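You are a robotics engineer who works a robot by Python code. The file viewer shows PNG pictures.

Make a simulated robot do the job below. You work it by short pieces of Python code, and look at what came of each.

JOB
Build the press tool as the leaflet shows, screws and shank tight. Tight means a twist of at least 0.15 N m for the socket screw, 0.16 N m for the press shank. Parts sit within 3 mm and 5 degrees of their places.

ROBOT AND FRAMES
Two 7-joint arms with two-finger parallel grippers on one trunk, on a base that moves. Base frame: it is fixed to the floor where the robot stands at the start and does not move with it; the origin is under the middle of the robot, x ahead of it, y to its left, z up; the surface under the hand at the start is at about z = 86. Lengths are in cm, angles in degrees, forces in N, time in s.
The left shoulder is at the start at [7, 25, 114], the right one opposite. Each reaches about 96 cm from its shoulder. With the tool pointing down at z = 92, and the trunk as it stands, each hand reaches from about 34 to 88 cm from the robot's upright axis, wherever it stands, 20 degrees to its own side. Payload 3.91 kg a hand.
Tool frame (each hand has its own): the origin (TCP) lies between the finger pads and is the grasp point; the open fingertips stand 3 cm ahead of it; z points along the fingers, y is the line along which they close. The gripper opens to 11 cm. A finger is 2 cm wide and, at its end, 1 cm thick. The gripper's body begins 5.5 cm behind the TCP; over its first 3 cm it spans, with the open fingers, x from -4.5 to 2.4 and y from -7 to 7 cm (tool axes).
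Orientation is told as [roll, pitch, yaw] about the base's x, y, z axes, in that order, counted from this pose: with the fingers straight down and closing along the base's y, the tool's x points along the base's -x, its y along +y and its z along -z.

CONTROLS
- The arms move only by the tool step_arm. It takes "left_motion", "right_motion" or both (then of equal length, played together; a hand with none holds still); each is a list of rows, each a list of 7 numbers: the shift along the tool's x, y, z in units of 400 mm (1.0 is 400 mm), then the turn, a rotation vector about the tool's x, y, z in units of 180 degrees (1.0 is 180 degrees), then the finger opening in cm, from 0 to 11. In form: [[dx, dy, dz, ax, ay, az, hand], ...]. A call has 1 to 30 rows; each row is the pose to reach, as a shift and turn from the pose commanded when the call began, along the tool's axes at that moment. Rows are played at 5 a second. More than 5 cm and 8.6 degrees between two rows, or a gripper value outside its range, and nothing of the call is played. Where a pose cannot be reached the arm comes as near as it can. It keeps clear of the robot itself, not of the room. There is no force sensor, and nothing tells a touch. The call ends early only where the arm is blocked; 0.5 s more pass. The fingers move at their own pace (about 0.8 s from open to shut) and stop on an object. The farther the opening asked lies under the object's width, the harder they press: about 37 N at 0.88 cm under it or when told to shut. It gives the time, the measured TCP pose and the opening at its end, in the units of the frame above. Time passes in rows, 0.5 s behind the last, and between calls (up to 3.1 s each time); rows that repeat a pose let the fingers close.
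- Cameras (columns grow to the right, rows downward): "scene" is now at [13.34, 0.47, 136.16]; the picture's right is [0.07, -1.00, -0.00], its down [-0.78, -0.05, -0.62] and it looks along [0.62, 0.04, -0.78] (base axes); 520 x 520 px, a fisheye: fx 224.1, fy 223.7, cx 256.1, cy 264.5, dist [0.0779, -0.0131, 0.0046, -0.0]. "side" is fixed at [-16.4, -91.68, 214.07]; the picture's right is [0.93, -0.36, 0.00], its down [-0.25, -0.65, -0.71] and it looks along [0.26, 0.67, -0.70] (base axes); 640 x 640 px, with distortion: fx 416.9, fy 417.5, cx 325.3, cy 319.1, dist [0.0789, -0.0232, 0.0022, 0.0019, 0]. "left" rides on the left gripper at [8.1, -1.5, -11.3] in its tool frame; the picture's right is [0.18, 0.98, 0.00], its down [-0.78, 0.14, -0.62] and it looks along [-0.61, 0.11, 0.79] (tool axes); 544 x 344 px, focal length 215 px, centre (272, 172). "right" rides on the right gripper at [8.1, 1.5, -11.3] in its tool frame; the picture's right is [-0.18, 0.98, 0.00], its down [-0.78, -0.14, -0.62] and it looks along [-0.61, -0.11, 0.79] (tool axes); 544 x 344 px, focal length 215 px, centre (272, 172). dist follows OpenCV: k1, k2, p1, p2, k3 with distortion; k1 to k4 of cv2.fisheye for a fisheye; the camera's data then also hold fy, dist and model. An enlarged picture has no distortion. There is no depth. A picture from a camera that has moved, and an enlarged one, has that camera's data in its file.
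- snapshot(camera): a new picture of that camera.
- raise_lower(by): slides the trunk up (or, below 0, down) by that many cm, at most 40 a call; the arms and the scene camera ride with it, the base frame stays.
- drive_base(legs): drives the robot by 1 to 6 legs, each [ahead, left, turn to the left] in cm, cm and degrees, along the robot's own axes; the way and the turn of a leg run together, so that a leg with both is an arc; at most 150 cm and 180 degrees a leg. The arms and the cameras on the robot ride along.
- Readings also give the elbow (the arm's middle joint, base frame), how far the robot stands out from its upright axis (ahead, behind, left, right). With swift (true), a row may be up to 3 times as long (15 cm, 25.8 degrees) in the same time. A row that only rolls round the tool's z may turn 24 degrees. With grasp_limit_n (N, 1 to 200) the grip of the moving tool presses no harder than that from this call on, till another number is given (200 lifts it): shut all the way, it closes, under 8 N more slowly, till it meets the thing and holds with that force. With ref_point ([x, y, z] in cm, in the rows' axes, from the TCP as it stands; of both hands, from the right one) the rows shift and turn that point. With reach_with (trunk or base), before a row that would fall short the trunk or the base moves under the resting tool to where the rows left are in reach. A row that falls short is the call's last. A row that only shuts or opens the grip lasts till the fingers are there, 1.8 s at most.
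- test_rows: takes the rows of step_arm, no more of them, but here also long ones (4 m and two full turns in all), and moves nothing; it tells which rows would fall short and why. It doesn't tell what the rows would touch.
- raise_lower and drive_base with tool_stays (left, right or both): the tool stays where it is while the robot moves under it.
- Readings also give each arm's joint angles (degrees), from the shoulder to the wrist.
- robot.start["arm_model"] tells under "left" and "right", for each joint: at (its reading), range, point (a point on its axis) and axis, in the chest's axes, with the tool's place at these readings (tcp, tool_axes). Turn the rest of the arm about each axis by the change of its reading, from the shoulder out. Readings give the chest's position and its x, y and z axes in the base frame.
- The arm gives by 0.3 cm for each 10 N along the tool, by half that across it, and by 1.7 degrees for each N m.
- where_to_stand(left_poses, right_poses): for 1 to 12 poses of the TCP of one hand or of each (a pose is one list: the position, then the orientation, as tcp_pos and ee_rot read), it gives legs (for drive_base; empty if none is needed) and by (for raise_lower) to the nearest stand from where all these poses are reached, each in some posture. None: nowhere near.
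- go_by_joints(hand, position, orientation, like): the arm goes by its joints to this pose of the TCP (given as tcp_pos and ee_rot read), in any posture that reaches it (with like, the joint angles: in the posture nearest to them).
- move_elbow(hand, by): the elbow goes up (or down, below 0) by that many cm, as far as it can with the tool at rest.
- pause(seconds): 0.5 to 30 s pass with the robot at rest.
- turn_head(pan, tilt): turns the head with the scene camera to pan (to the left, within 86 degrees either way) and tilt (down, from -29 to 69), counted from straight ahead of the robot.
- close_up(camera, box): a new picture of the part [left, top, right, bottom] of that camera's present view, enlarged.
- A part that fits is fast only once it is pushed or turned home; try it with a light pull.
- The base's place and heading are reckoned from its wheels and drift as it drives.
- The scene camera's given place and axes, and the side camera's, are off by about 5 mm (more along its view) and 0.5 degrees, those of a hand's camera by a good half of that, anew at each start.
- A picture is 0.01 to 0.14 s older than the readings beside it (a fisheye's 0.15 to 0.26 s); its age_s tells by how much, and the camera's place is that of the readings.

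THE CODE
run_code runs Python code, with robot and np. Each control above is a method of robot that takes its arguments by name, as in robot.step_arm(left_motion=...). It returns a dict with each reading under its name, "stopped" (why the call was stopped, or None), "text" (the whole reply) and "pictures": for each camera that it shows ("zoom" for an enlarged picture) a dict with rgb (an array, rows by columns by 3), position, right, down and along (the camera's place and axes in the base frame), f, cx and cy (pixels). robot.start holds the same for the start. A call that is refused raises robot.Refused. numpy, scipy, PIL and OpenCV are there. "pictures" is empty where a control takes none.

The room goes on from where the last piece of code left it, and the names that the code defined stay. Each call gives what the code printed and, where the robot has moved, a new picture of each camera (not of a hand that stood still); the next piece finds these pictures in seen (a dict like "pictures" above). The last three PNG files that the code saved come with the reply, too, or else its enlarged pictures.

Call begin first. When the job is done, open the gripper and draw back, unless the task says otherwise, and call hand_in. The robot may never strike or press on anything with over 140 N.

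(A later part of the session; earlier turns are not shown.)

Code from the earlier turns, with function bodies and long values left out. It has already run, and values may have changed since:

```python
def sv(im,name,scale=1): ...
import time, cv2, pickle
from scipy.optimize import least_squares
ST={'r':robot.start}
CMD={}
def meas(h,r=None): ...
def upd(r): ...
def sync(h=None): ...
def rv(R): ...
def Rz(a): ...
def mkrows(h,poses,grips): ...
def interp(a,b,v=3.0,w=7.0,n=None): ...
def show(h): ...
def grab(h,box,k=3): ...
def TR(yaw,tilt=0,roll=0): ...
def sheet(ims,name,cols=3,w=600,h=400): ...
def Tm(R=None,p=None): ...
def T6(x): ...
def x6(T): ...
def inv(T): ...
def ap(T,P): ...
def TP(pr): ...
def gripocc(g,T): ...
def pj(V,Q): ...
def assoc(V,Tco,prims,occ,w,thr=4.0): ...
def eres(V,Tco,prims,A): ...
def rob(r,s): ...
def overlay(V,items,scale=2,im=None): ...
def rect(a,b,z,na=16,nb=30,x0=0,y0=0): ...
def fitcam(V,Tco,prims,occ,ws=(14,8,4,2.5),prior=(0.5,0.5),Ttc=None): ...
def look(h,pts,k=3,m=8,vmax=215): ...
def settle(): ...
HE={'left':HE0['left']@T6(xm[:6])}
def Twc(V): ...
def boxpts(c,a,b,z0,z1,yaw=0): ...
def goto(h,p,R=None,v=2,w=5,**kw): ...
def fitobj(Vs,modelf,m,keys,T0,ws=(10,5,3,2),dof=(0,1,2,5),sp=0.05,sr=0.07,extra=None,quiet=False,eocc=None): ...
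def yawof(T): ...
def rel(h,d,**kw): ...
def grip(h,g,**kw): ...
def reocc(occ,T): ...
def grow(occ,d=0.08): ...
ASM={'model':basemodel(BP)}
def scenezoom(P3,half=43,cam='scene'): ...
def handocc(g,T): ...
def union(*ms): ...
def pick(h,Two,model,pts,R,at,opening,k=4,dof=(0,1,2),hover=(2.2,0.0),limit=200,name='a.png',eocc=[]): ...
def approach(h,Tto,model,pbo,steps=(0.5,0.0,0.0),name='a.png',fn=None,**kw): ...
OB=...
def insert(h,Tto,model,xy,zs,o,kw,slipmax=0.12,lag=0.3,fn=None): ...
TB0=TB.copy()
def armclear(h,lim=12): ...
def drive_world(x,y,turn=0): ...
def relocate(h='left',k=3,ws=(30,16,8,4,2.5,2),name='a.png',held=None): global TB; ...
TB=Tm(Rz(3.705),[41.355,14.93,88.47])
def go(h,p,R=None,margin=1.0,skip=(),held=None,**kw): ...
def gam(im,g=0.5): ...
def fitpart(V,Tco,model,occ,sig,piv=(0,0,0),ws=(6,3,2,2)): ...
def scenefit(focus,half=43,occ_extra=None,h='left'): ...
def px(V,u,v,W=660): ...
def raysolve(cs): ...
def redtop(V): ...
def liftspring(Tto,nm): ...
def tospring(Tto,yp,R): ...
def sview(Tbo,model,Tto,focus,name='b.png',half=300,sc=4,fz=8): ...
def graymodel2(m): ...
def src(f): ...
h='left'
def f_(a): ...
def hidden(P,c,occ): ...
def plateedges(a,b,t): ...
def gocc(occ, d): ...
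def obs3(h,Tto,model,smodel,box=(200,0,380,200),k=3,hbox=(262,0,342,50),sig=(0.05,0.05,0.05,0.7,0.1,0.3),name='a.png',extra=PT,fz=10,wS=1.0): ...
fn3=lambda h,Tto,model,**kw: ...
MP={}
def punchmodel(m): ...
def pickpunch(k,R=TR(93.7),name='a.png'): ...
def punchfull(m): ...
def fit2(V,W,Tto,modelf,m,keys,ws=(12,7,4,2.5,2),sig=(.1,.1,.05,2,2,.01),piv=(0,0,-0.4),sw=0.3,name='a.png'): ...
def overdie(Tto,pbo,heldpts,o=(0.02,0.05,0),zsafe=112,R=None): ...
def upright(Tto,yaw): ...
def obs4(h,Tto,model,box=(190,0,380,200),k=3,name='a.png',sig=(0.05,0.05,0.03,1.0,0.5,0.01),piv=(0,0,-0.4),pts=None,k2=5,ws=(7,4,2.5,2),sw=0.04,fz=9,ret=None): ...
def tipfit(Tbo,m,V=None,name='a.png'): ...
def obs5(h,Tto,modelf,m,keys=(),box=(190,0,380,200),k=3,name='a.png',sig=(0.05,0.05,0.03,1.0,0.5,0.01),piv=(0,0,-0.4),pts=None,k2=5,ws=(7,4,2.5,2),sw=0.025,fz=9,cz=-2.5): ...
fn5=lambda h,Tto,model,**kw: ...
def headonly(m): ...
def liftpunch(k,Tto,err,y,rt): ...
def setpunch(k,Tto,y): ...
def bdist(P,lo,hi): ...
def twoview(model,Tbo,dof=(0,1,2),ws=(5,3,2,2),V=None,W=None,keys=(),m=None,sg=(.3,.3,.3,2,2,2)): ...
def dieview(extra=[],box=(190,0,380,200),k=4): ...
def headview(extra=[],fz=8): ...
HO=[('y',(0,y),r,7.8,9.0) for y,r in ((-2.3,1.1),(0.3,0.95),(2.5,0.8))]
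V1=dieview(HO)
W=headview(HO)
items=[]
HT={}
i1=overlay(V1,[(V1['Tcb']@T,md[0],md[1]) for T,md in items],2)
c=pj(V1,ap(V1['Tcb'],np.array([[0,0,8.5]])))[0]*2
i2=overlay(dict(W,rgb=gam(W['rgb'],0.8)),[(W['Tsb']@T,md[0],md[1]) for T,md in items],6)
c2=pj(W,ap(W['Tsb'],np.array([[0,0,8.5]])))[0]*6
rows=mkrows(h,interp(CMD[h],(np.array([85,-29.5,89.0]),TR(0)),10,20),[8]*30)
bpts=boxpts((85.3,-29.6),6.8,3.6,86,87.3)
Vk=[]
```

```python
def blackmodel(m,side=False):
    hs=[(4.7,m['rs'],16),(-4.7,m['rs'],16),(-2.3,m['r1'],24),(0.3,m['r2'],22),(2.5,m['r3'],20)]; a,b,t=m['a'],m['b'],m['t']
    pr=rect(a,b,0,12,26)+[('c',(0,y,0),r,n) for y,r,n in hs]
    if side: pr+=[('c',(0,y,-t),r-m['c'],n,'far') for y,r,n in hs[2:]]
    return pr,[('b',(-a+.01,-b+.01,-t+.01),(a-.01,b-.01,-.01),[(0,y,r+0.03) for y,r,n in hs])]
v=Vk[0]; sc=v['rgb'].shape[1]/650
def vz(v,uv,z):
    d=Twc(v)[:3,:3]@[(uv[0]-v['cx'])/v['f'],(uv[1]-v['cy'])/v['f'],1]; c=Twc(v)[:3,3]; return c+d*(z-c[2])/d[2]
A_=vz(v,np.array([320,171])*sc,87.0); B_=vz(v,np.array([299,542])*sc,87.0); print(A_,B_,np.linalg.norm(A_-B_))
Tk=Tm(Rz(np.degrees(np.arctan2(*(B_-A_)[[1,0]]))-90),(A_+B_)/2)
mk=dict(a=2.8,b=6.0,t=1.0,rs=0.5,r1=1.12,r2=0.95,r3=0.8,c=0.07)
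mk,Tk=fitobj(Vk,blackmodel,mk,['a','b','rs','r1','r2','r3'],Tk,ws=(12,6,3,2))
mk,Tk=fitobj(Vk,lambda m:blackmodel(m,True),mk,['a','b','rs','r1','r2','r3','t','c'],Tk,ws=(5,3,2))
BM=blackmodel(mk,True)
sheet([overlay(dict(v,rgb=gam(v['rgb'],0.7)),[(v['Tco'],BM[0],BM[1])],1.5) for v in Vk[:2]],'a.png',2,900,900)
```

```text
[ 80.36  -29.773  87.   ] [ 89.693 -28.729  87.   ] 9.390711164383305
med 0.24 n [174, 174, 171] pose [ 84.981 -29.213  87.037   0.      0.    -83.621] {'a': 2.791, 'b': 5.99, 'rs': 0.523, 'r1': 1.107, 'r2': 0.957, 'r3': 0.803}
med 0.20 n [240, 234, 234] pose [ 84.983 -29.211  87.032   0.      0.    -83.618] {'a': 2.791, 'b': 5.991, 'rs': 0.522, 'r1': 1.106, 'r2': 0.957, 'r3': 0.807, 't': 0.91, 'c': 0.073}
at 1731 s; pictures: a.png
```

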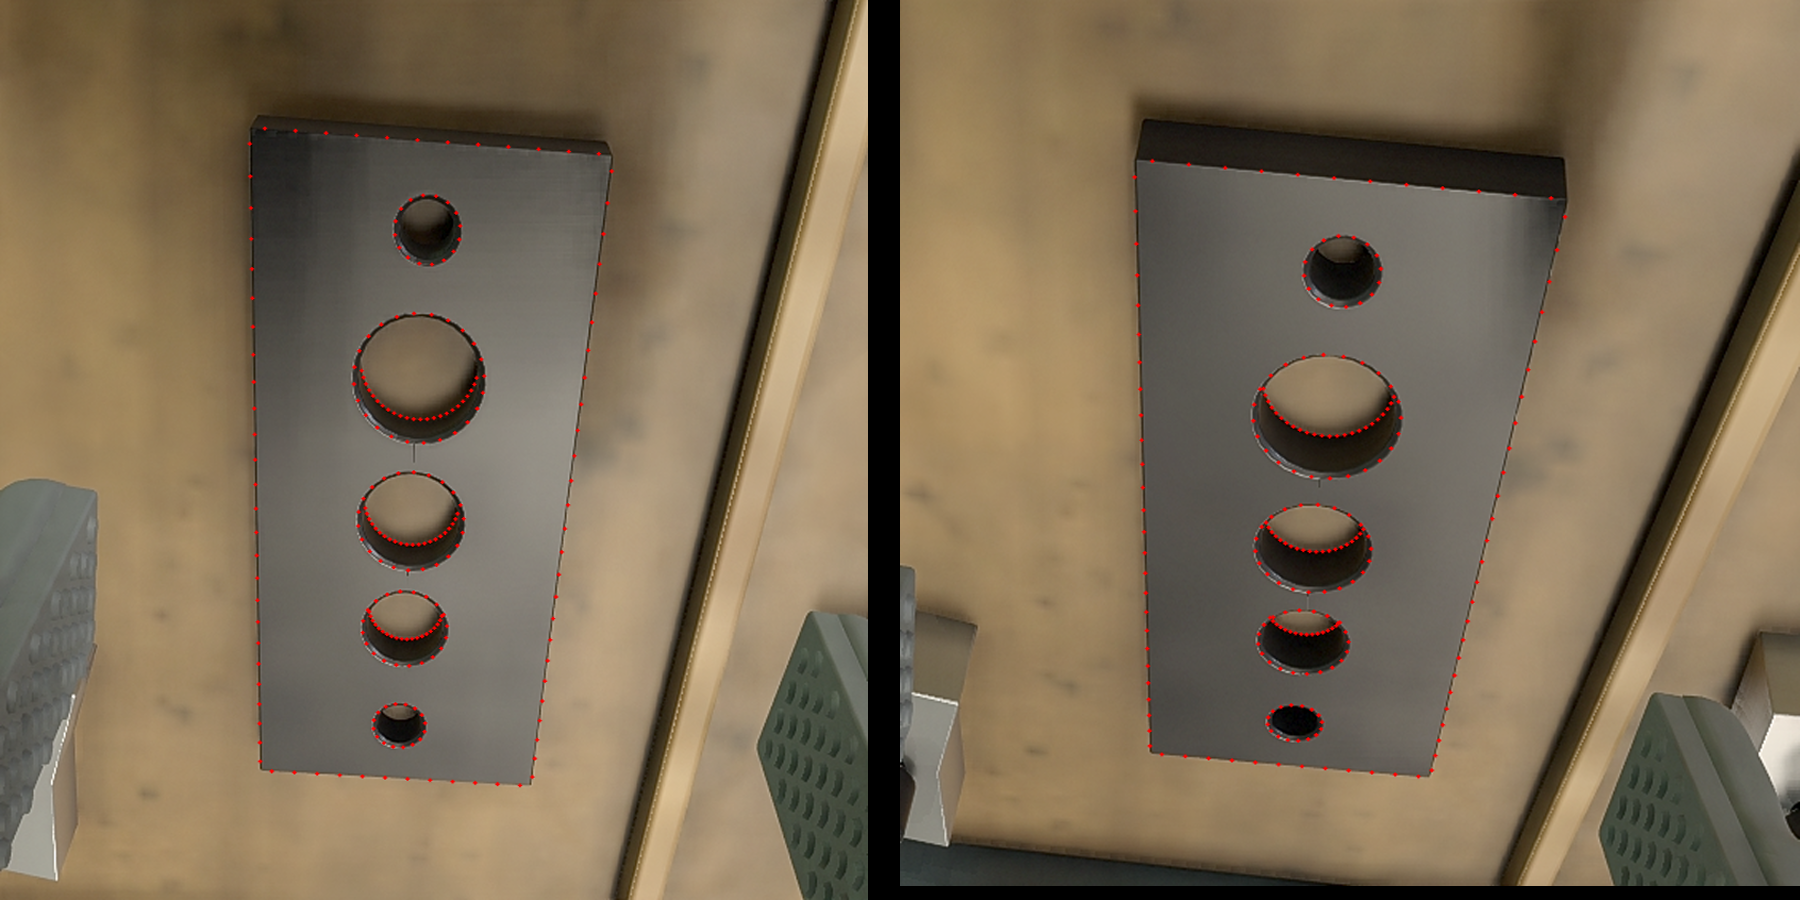

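```python
mk['t']=0.98; BM=blackmodel(mk); bp2=boxpts((0,0),2.9,6.1,-1,0)
Rk_=TR(yawof(Tk)+90); go(h,[84,-29.5,97],Rk_,grip=7.0)
Tto,Tdes=pick(h,Tk,BM,bp2,Rk_,(-0.04,0,2.15),7.0,k=4,dof=(0,1,5),hover=(2.5,0.8,0.0)); armclear(h)
```

```text
see: med 0.41 n 171 shift [0.076 0.086 0.043]
 in tool [0.076 0.05  4.687]
see: med 0.66 n 149 shift [ 0.009 -0.087 -0.036]
 in tool [-0.023 -0.165  2.949]
see: med 0.47 n 132 shift [-0.035 -0.06   0.056]
 in tool [-0.054 -0.092  2.145] turn [-0.187 -0.069 -0.227]
left t 1739.1 p [ 84.89 -29.25  89.22] rpy [-0.2, 0.1, 6.2] g 6.97 | m-c [0.067 0.095 0.073] [-0.1   0.06 -0.06] | q [70.1, 7.8, -82.6, 34.4, -104.9, 76.1, -146.2] el [51.77, -13.96, 117.89] chest [7.55, -42.35, 131.01]
arm clear [(6.8, 'fore', 'key'), (9.0, 'upper', 'key')]
at 1739 s; pictures: scene, left, side, a.png
```

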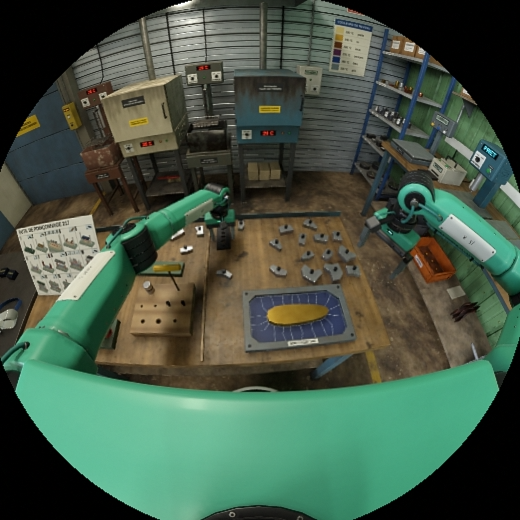

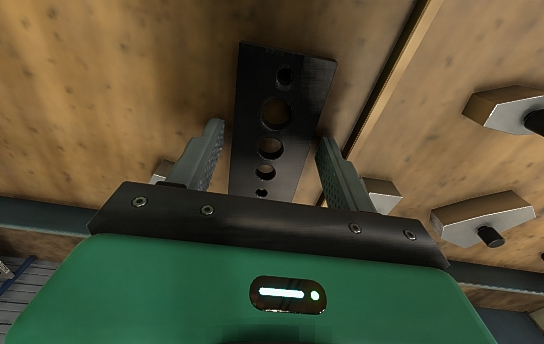

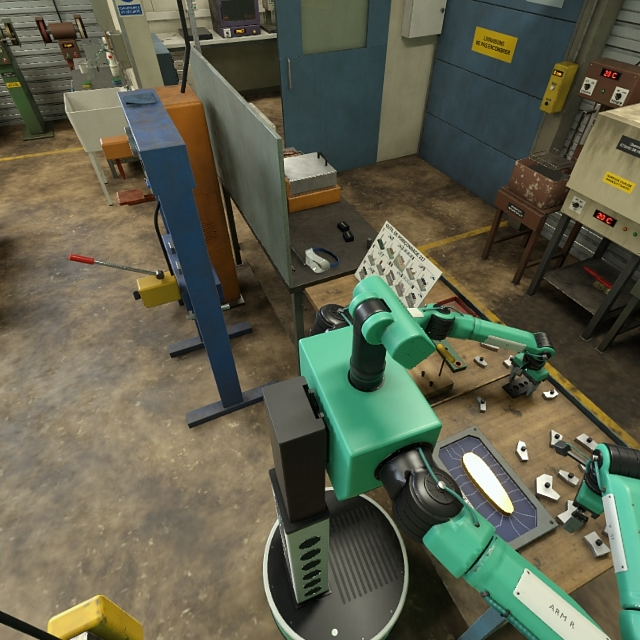

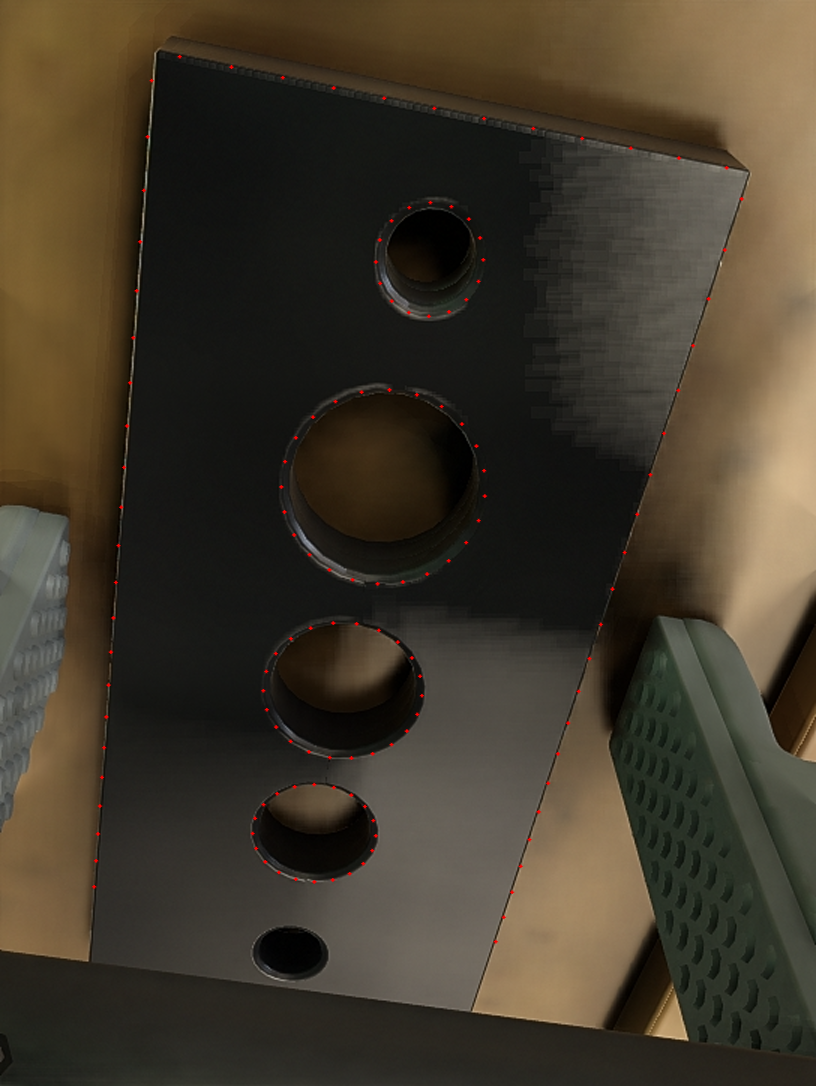

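```python
print(grip(h,6.0)); print(grip(h,0.0))
Tn=Tm(Tdes[:3,:3],Tto[:3,3]*[1,0,1])
rel(h,[0,0,1.2],v=0.4); rel(h,[0,0,5],v=1); settle(); show(h)
def flatfit(Tn,model,pts,k=4,sig=(0.1,0.1,0.05,0.7,0.15,0.5),name='a.png'):
    V2=look(h,ap(TP(meas(h))@Tn,pts),k)
    Tcp,e,n,x=fitpart(V2,inv(HE[h])@Tn,model,[],sig,ws=(8,5,3,2)); T=HE[h]@Tcp; print('in hand %.2f/%d'%(e,n),x)
    if name: sv(overlay(dict(V2,rgb=gam(V2['rgb'],0.7)),[(Tcp,model[0],model[1]+gripocc(V2['g'],T))],1.2),name)
    return T
Tto=flatfit(Tn,BM,bp2)
goto(h,[78,-29,108],v=1.5); goto(h,[66,-28,118],v=2); settle(); show(h)
for p,R in (([62,-38,124],TR(-20,0,-70)),([62,-38,124],TR(-20,0,70)),([60,-40,126],TR(-10,0,80)),([60,-40,126],TR(-10,0,-80))):
    rows=mkrows(h,interp(CMD[h],(np.array(p,float),R),10,20),[0]*30); print(R[:,2],robot.test_rows(left_motion=rows)['text'])
```

```text
5.99
5.61
left t 1744.9 p [ 84.6  -29.06  95.29] rpy [0.0, 0.3, 6.1] g 5.61 | m-c [-0.223  0.285 -0.057] [ 0.08  0.28 -0.16] | q [73.3, 12.2, -80.1, 44.5, -105.8, 82.6, -141.5] el [52.15, -10.87, 120.04] chest [7.65, -42.46, 130.83]
in hand 0.38/122 [-0.001  0.019  0.007  0.489 -0.046  0.084]
left t 1750.5 p [ 66.08 -27.66 117.93] rpy [0.0, 0.2, 6.1] g 5.61 | m-c [ 0.08  0.34 -0.07] [ 0.09  0.18 -0.16] | q [85.2, 35.3, -74.8, 99.6, -91.8, 102.8, -109.7] el [48.21, 4.06, 128.94] chest [7.51, -42.32, 131.22]
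[-0.321 -0.883 -0.342] every row is in reach
[ 0.321  0.883 -0.342] every row is in reach
[ 0.171  0.97  -0.174] left hand would fall short: row 5 (row 5: the arm would meet the robot's body; short by 1.0 cm and 5.0 degrees; no clear posture reaches the last pose from here; it does with the base -7.1 cm ahead and -7.1 to the left; it does with the tool turned by [-15.0, 3.0, 0.0] degrees about the base axes; with reach_with the robot looks for a place from which the rows are in reach)
[-0.171 -0.97  -0.174] every row is in reach
at 1750 s; pictures: scene, left, side, a.png
```

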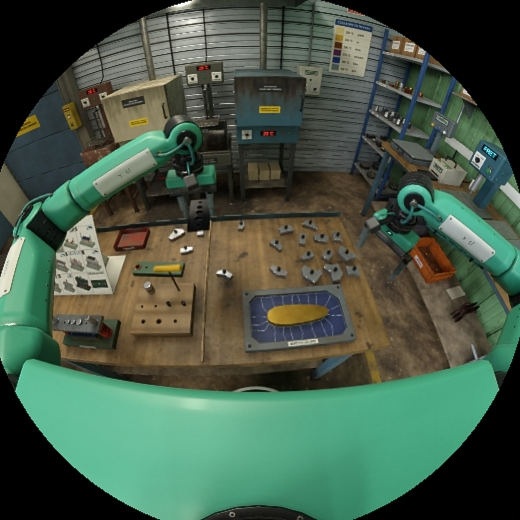

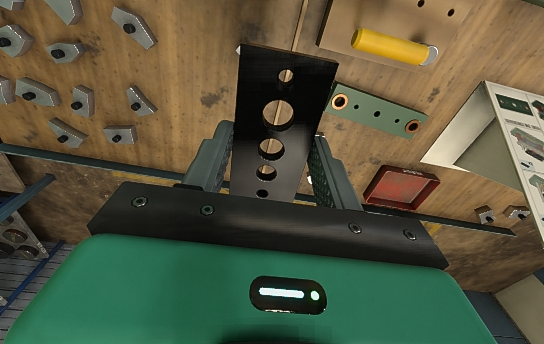

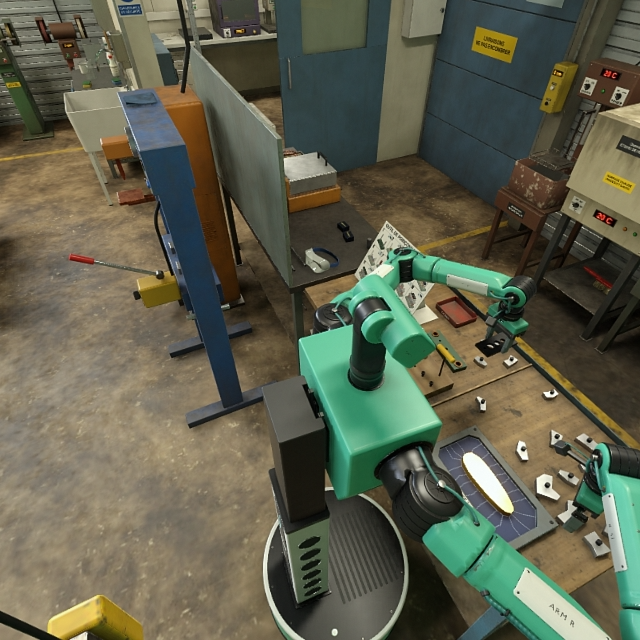

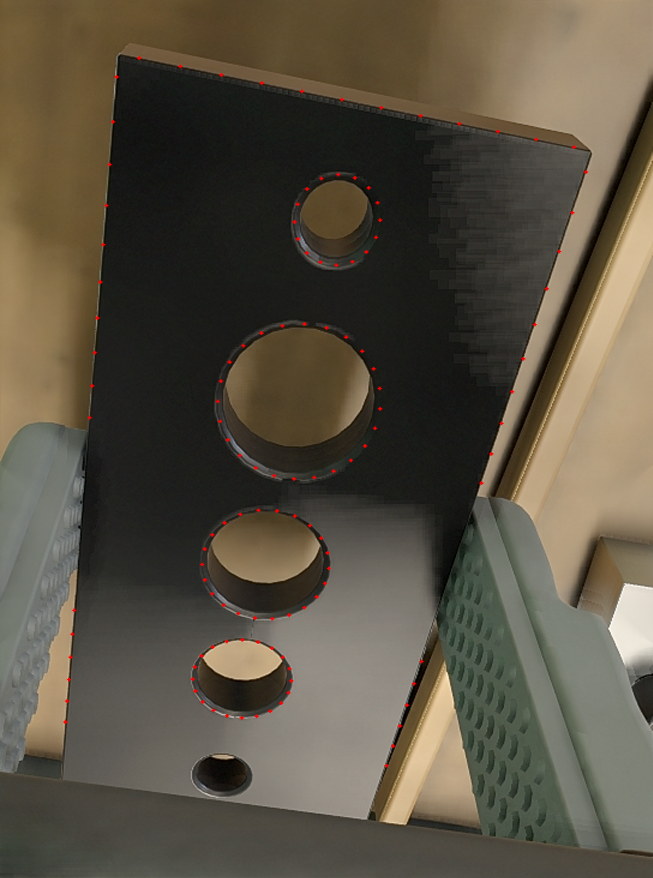

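```python
go(h,[62,-25,124],v=2); go(h,[60,-24,126],TR(-20,0,-70),v=1,w=4); settle(); show(h)
W=scenezoom(ap(TP(meas(h))@Tto,[0,0,-1]),half=43); sv(gam(W['rgb'],0.55),'b.png',1.6)
go(h,[62,-25,122],TR(10),v=1,w=4); go(h,[62,-24,113],TR(93.7),v=1.5,w=5); settle()
Tto=flatfit(Tto,BM,bp2,name=None)
```

```text
left t 1756.6 p [ 59.9  -23.82 125.86] rpy [-69.8, -0.2, -19.7] g 5.61 | m-c [-0.1   0.18 -0.14] [ 0.12 -0.26  0.3 ] | q [66.9, 55.3, -55.6, 100.7, -36.3, 77.3, -156.8] el [37.33, 14.13, 122.46] chest [7.49, -42.24, 130.74]
in hand 0.46/120 [ 0.005  0.004 -0.02  -0.491 -0.003  0.076]
at 1766 s; pictures: scene, left, side, b.png
```

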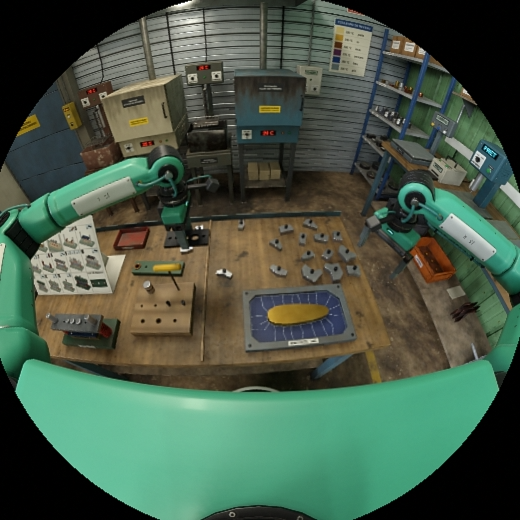

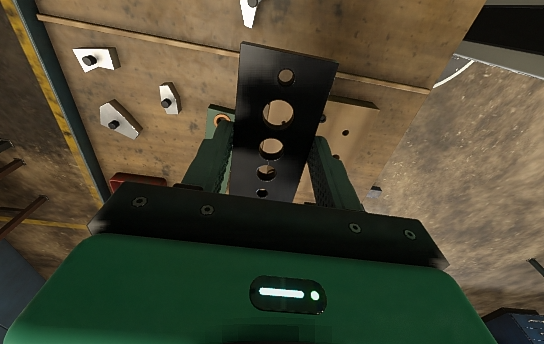

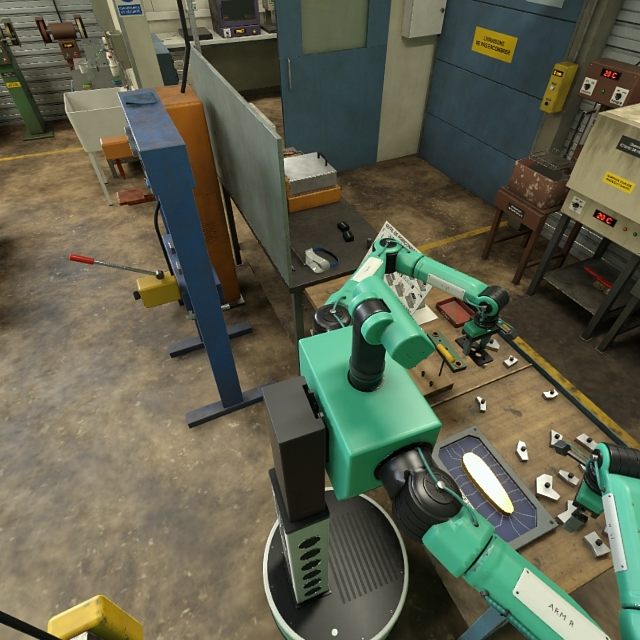

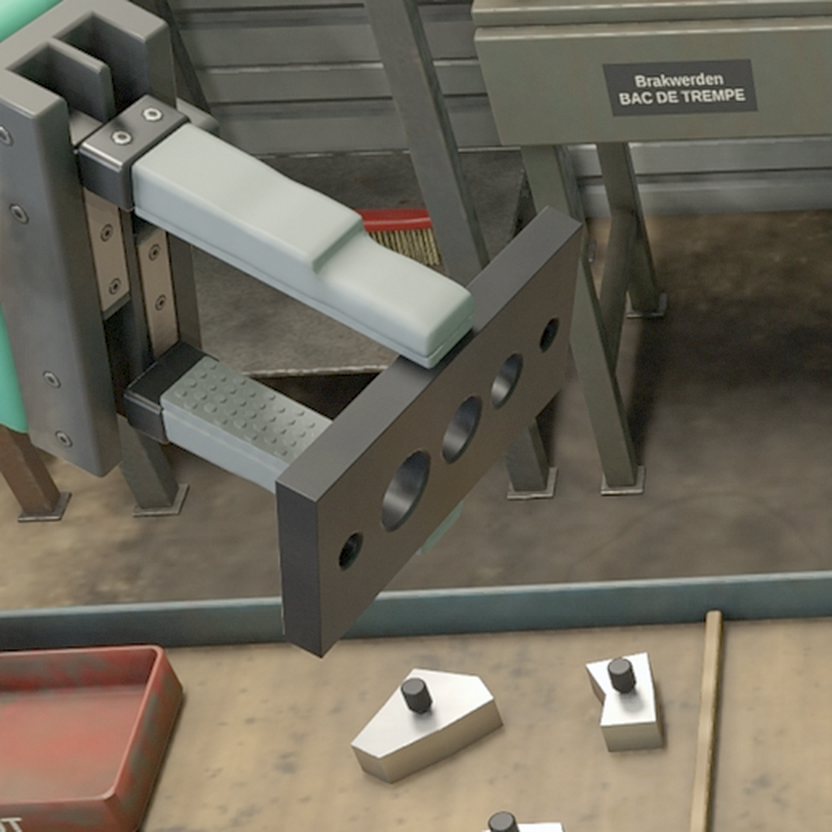

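```python
drive_world(-6.7,-24); settle(); sync(); upd(robot.turn_head(pan=30,tilt=52))
K=np.array([[x,y,z] for x in (-2.8,0,2.8) for y in np.linspace(-6,6,9) for z in (-1,0)])
go(h,[36.5,12,109],TR(93.7),margin=2,held=ap(Tto,K),v=1.5); settle(); show(h)
V=relocate(held=(Tto,(BM[0],[o[:3] for o in BM[1]])),name='b.png'); TB[2,3]=88.47; ST['drift']=TB0@inv(TB)
def blackfull(m):
    pr,oc=blackmodel(m); return pr+plateedges(m['a'],m['b'],m['t'])[:2],oc
Rd=TB[:3,:3]@Tto[:3,:3].T; print(rv(Rd@TR(93.7).T))
overdie(Tto,[0.01,0,14.6],K,o=(0.02,0.1,0),zsafe=109,R=Rd)
bkw=dict(pts=bp2,k2=4,sig=(0.05,0.05,0.03,0.5,0.1,0.3),cz=0,ws=(8,5,3,2))
Tbo,Tto=obs5(h,Tto,blackfull,mk,(),**bkw); print(x6(Tbo))
```

```text
robot [-6.24, -23.53, -0.9] L [48.75, -5.53, 112.83] [31.27, 27.33, 130.57] R [40.95, -55.33, 113.01] [18.06, -83.98, 126.44]
left t 1774.2 p [ 36.34  12.12 108.88] rpy [0.1, 0.0, 93.7] g 5.61 | m-c [-0.16  0.12 -0.12] [-0.01  0.1  -0.  ] | q [82.4, 77.6, -86.7, 129.1, -94.0, 87.9, -34.3] el [11.6, 39.78, 129.55] chest [-5.93, -23.57, 130.91]
relocate med 0.34 n 176 [-0.141 -0.014  0.004  0.034]
TB [41.117 14.979 88.474  0.     0.     3.769] drift [ 0.193  0.063 -0.014  0.     0.    -0.27 ]
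[-0.001  0.05  -0.091]
scene base 0.36/465
part 0.50/137 head 0.21/120 base 0.31/97 slip [0.001 0.003 0.007 0.111 0.005] hs [0.01  0.007 0.011] {}
   in base [-0.187  0.053 14.432  0.235  0.048] tip [-0.187  0.053 14.432] | vis-cmd [-0.179  0.133 -0.175] m-c [-0.14   0.159 -0.278]
[-0.187  0.053 14.432  0.235  0.048 -0.008]
at 1777 s; pictures: scene, right, left, side, b.png, a.png
```

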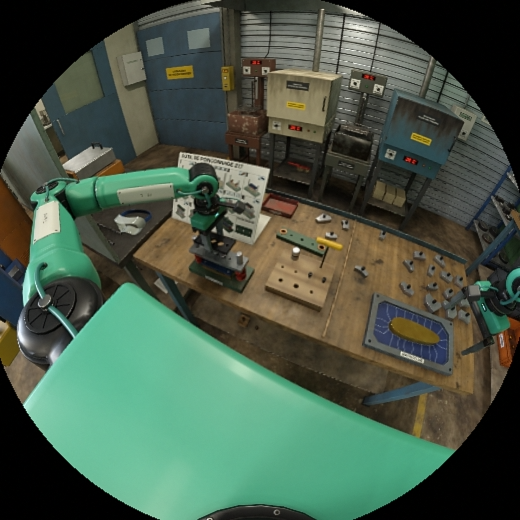

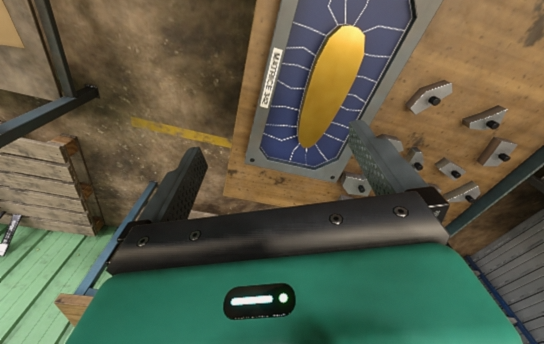

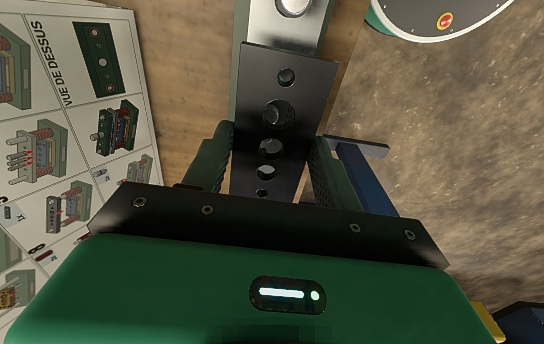

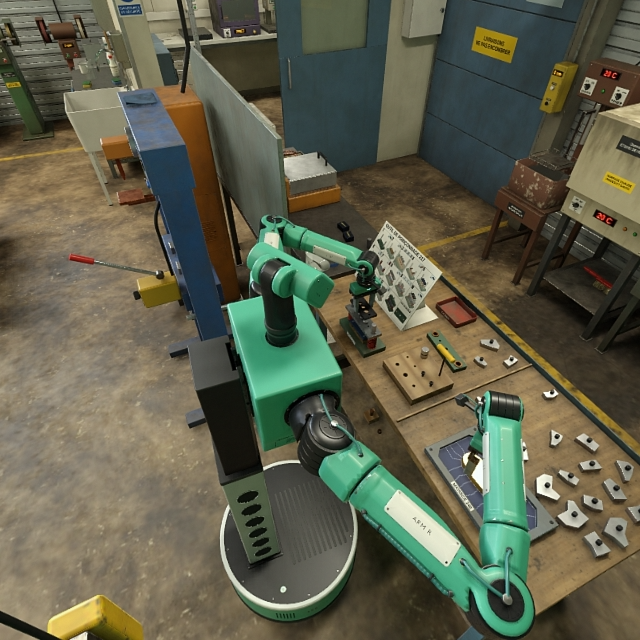

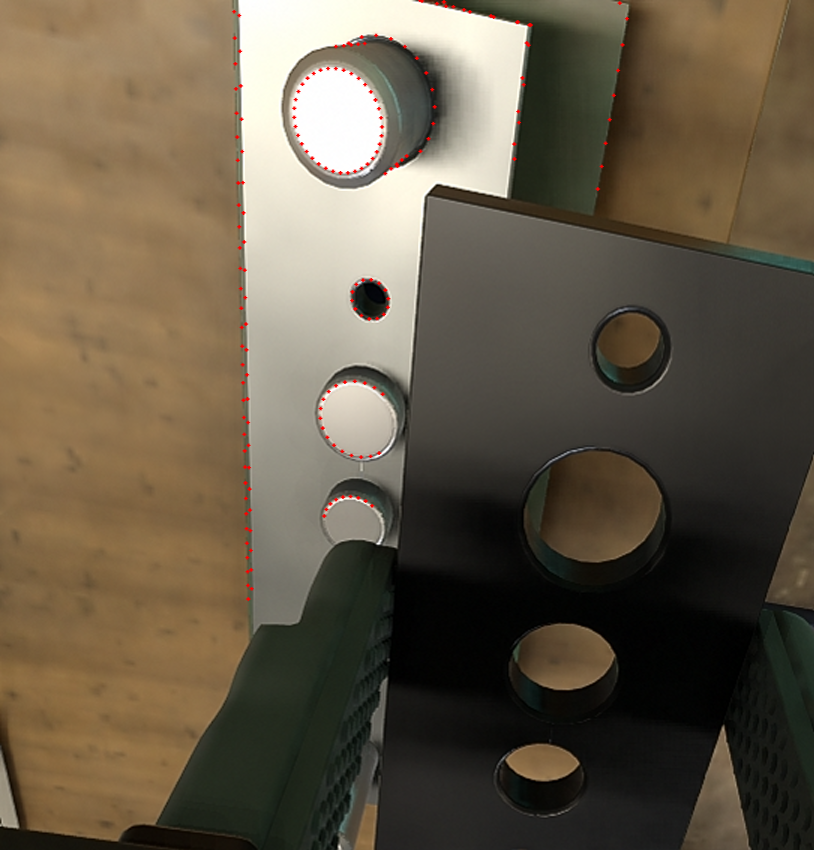

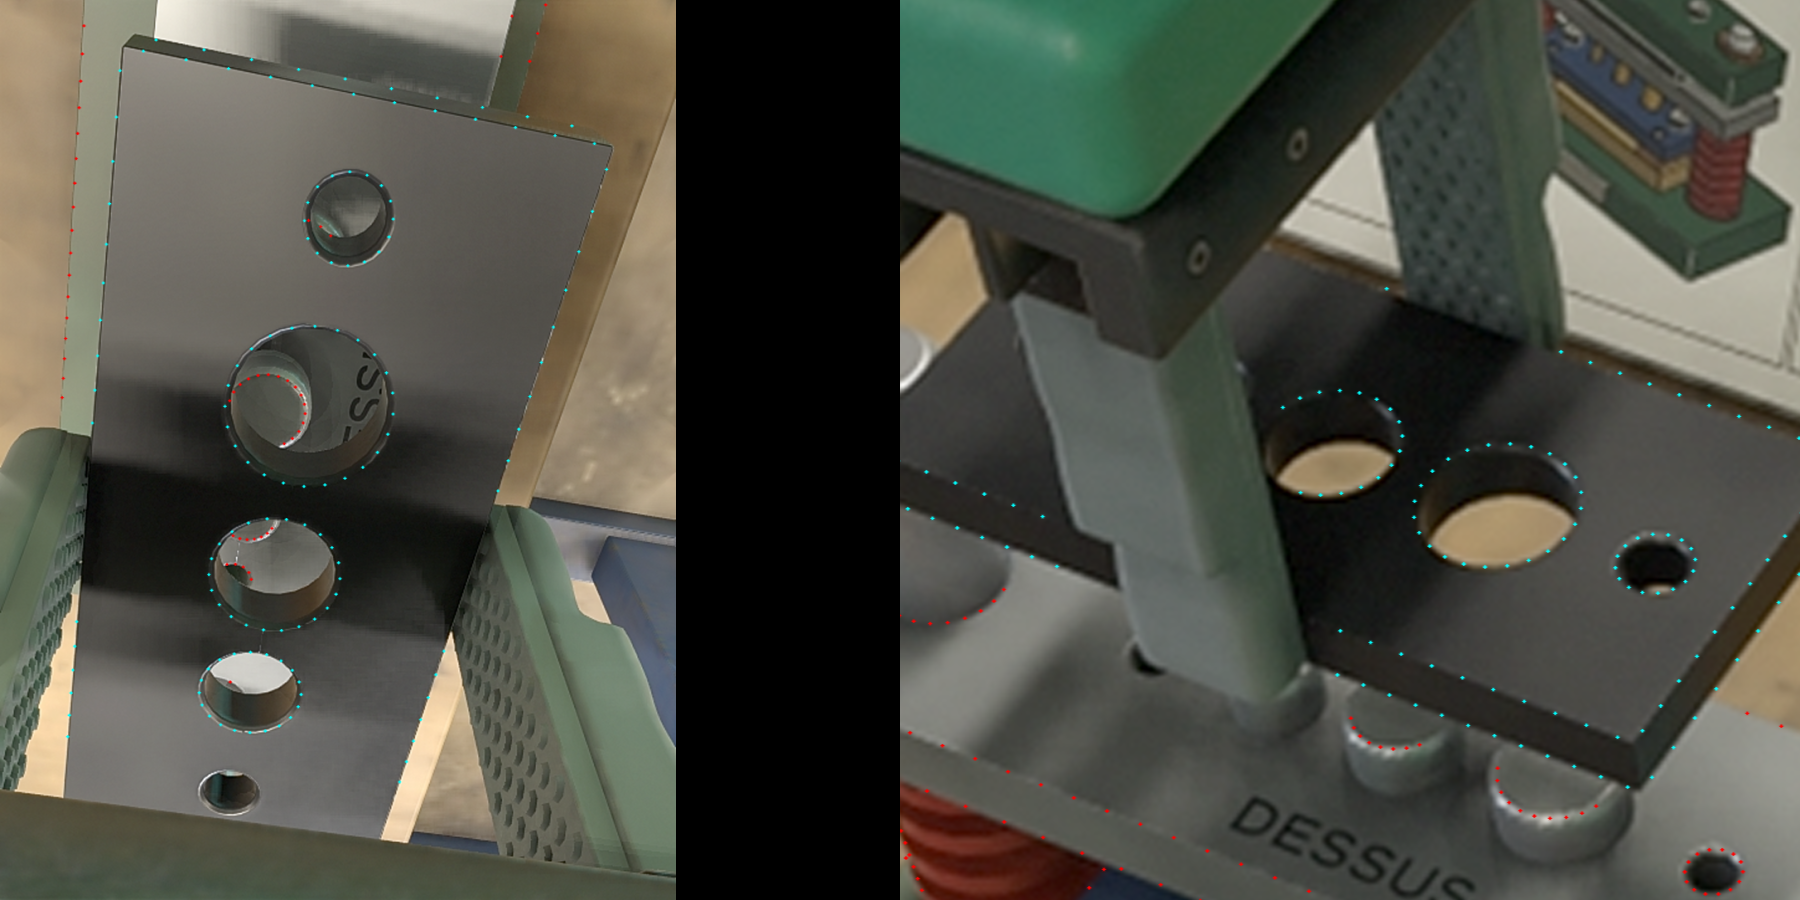

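```python
BF=blackfull(mk)
fnb=lambda h,Tto,model,**kw: obs5(h,Tto,blackfull,mk,(),**dict(bkw,**kw))
Tbo,Tto,o=approach(h,Tto,BF,[0.01,0,10.15],steps=(1.5,0.2,0),fn=fnb); print(o,x6(Tbo))
```

```text
scene base 0.37/466
part 0.51/137 head 0.20/123 base 0.30/98 slip [ 0.    -0.     0.001 -0.002  0.011] hs [0.011 0.006 0.01 ] {}
   in base [-0.187  0.053 14.433  0.234  0.057] tip [-0.187  0.053 14.433] | vis-cmd [-0.18   0.133 -0.176] m-c [-0.14   0.159 -0.278]
scene base 0.33/431
part 0.49/137 head 0.24/122 base 0.46/95 slip [ 0.    -0.002 -0.014 -0.119  0.024] hs [-0.012  0.015 -0.002] {}
   in base [ 0.102  0.026 11.794  0.138  0.111] tip [ 0.102  0.026 11.794] | vis-cmd [-0.089  0.165 -0.017] m-c [ 0.04   0.089 -0.116]
scene base 0.37/418
part 0.53/137 head 0.29/120 base 0.50/94 slip [ 0.    -0.009  0.014 -0.297  0.032] hs [0.023 0.013 0.02 ] {}
   in base [ 0.145 -0.019 10.303 -0.218  0.162] tip [ 0.145 -0.019 10.303] | vis-cmd [ 0.016  0.153 -0.132] m-c [0.01  0.21  0.006]
scene base 0.35/422
part 0.42/136 head 0.39/119 base 0.45/98 slip [-0.002 -0.005  0.009 -0.138  0.032] hs [0.026 0.006 0.016] {}
   in base [-0.009 -0.105 10.153 -0.342  0.14 ] tip [-0.009 -0.105 10.153] | vis-cmd [-0.064  0.051 -0.107] m-c [0.049 0.151 0.089]
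[-0.059  0.116 -0.103] [-0.009 -0.105 10.153 -0.342  0.14  -0.014]
at 1783 s; pictures: scene, left, side, a.png
```

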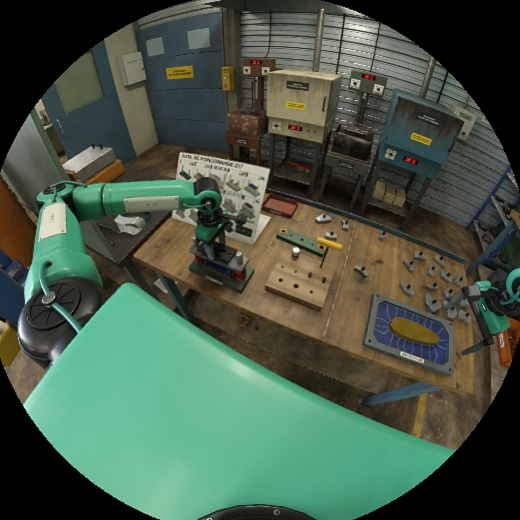

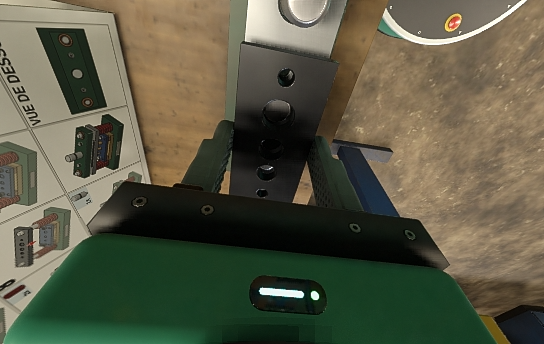

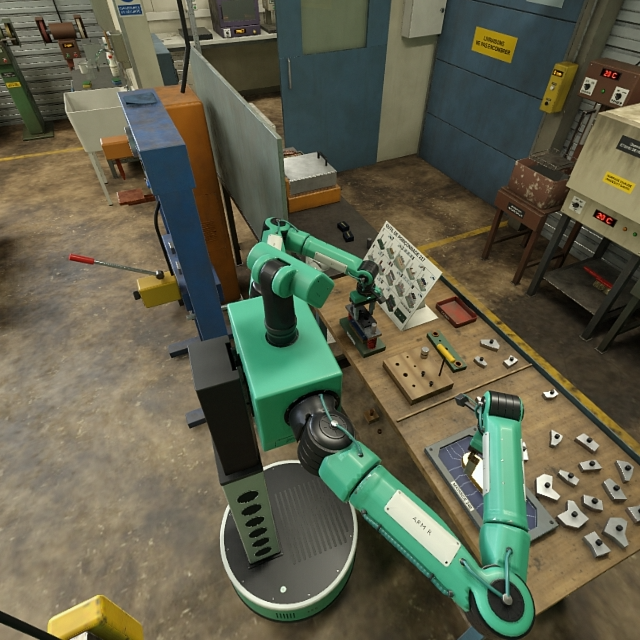

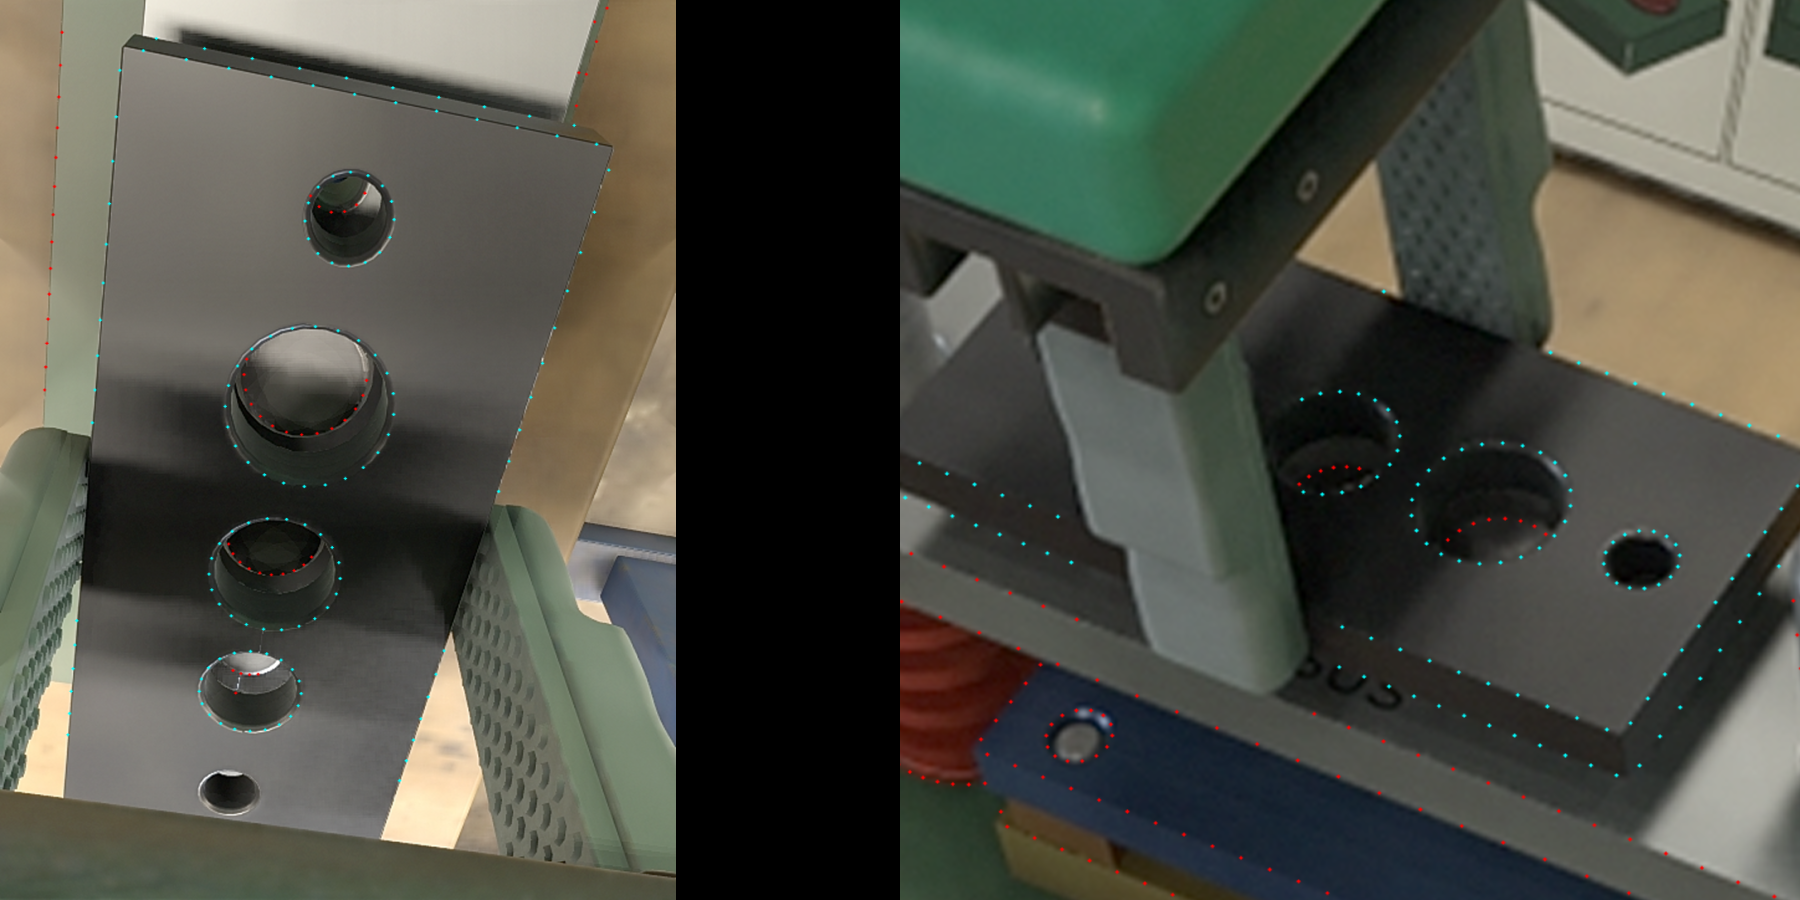

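```python
o=np.array([-0.05,0.09,-0.1])
Tbo,Tto,ok=insert(h,Tto,BF,(0.01,0.0),[9.8,9.5,9.15,8.85,8.6],o,{},fn=fnb,lag=0.22); print(ok,x6(Tbo))
```

```text
scene base 0.33/415
part 0.53/137 head 0.38/118 base 0.49/98 slip [ 0.001  0.002 -0.     0.049  0.023] hs [0.006 0.03  0.017] {}
   in base [ 0.023 -0.058  9.878 -0.278  0.18 ] tip [ 0.023 -0.058  9.878] | vis-cmd [-0.031  0.026 -0.022] m-c [-0.028  0.09   0.089]
scene base 0.34/418
part 0.42/137 head 0.42/110 base 0.55/105 slip [-0.001 -0.003  0.003 -0.094  0.025] hs [0.025 0.003 0.015] {}
   in base [ 0.045 -0.051  9.567 -0.408  0.206] tip [ 0.045 -0.051  9.567] | vis-cmd [-0.008  0.041  0.003] m-c [-0.007  0.022  0.038]
scene base 0.31/407
part 0.46/136 head 0.50/109 base 0.46/109 slip [ 0.     0.    -0.002 -0.004  0.019] hs [0.022 0.001 0.014] {}
   in base [ 0.038  0.038  9.036 -0.506  0.183] tip [0.038 0.038 9.036] | vis-cmd [-0.024  0.13  -0.141] m-c [0.052 0.199 0.013]
scene base 0.33/425
part 0.49/131 head 0.39/96 base 0.56/116 slip [ 0.     0.004 -0.009  0.033  0.026] hs [0.016 0.007 0.01 ] {}
   in base [ 0.054  0.031  8.768 -0.326  0.208] tip [0.054 0.031 8.768] | vis-cmd [-0.007  0.115 -0.159] m-c [0.042 0.079 0.004]
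scene base 0.32/424
part 0.40/136 head 0.40/103 base 0.40/122 slip [-0.001 -0.001 -0.002 -0.018  0.022] hs [0.002 0.03  0.014] {}
   in base [ 0.049 -0.038  8.8   -0.568 -0.063] tip [ 0.049 -0.038  8.8  ] | vis-cmd [-0.018  0.058  0.081] m-c [0.042 0.073 0.169]
True [ 0.049 -0.038  8.8   -0.568 -0.063  0.014]
at 1789 s; pictures: scene, left, side, a.png
```

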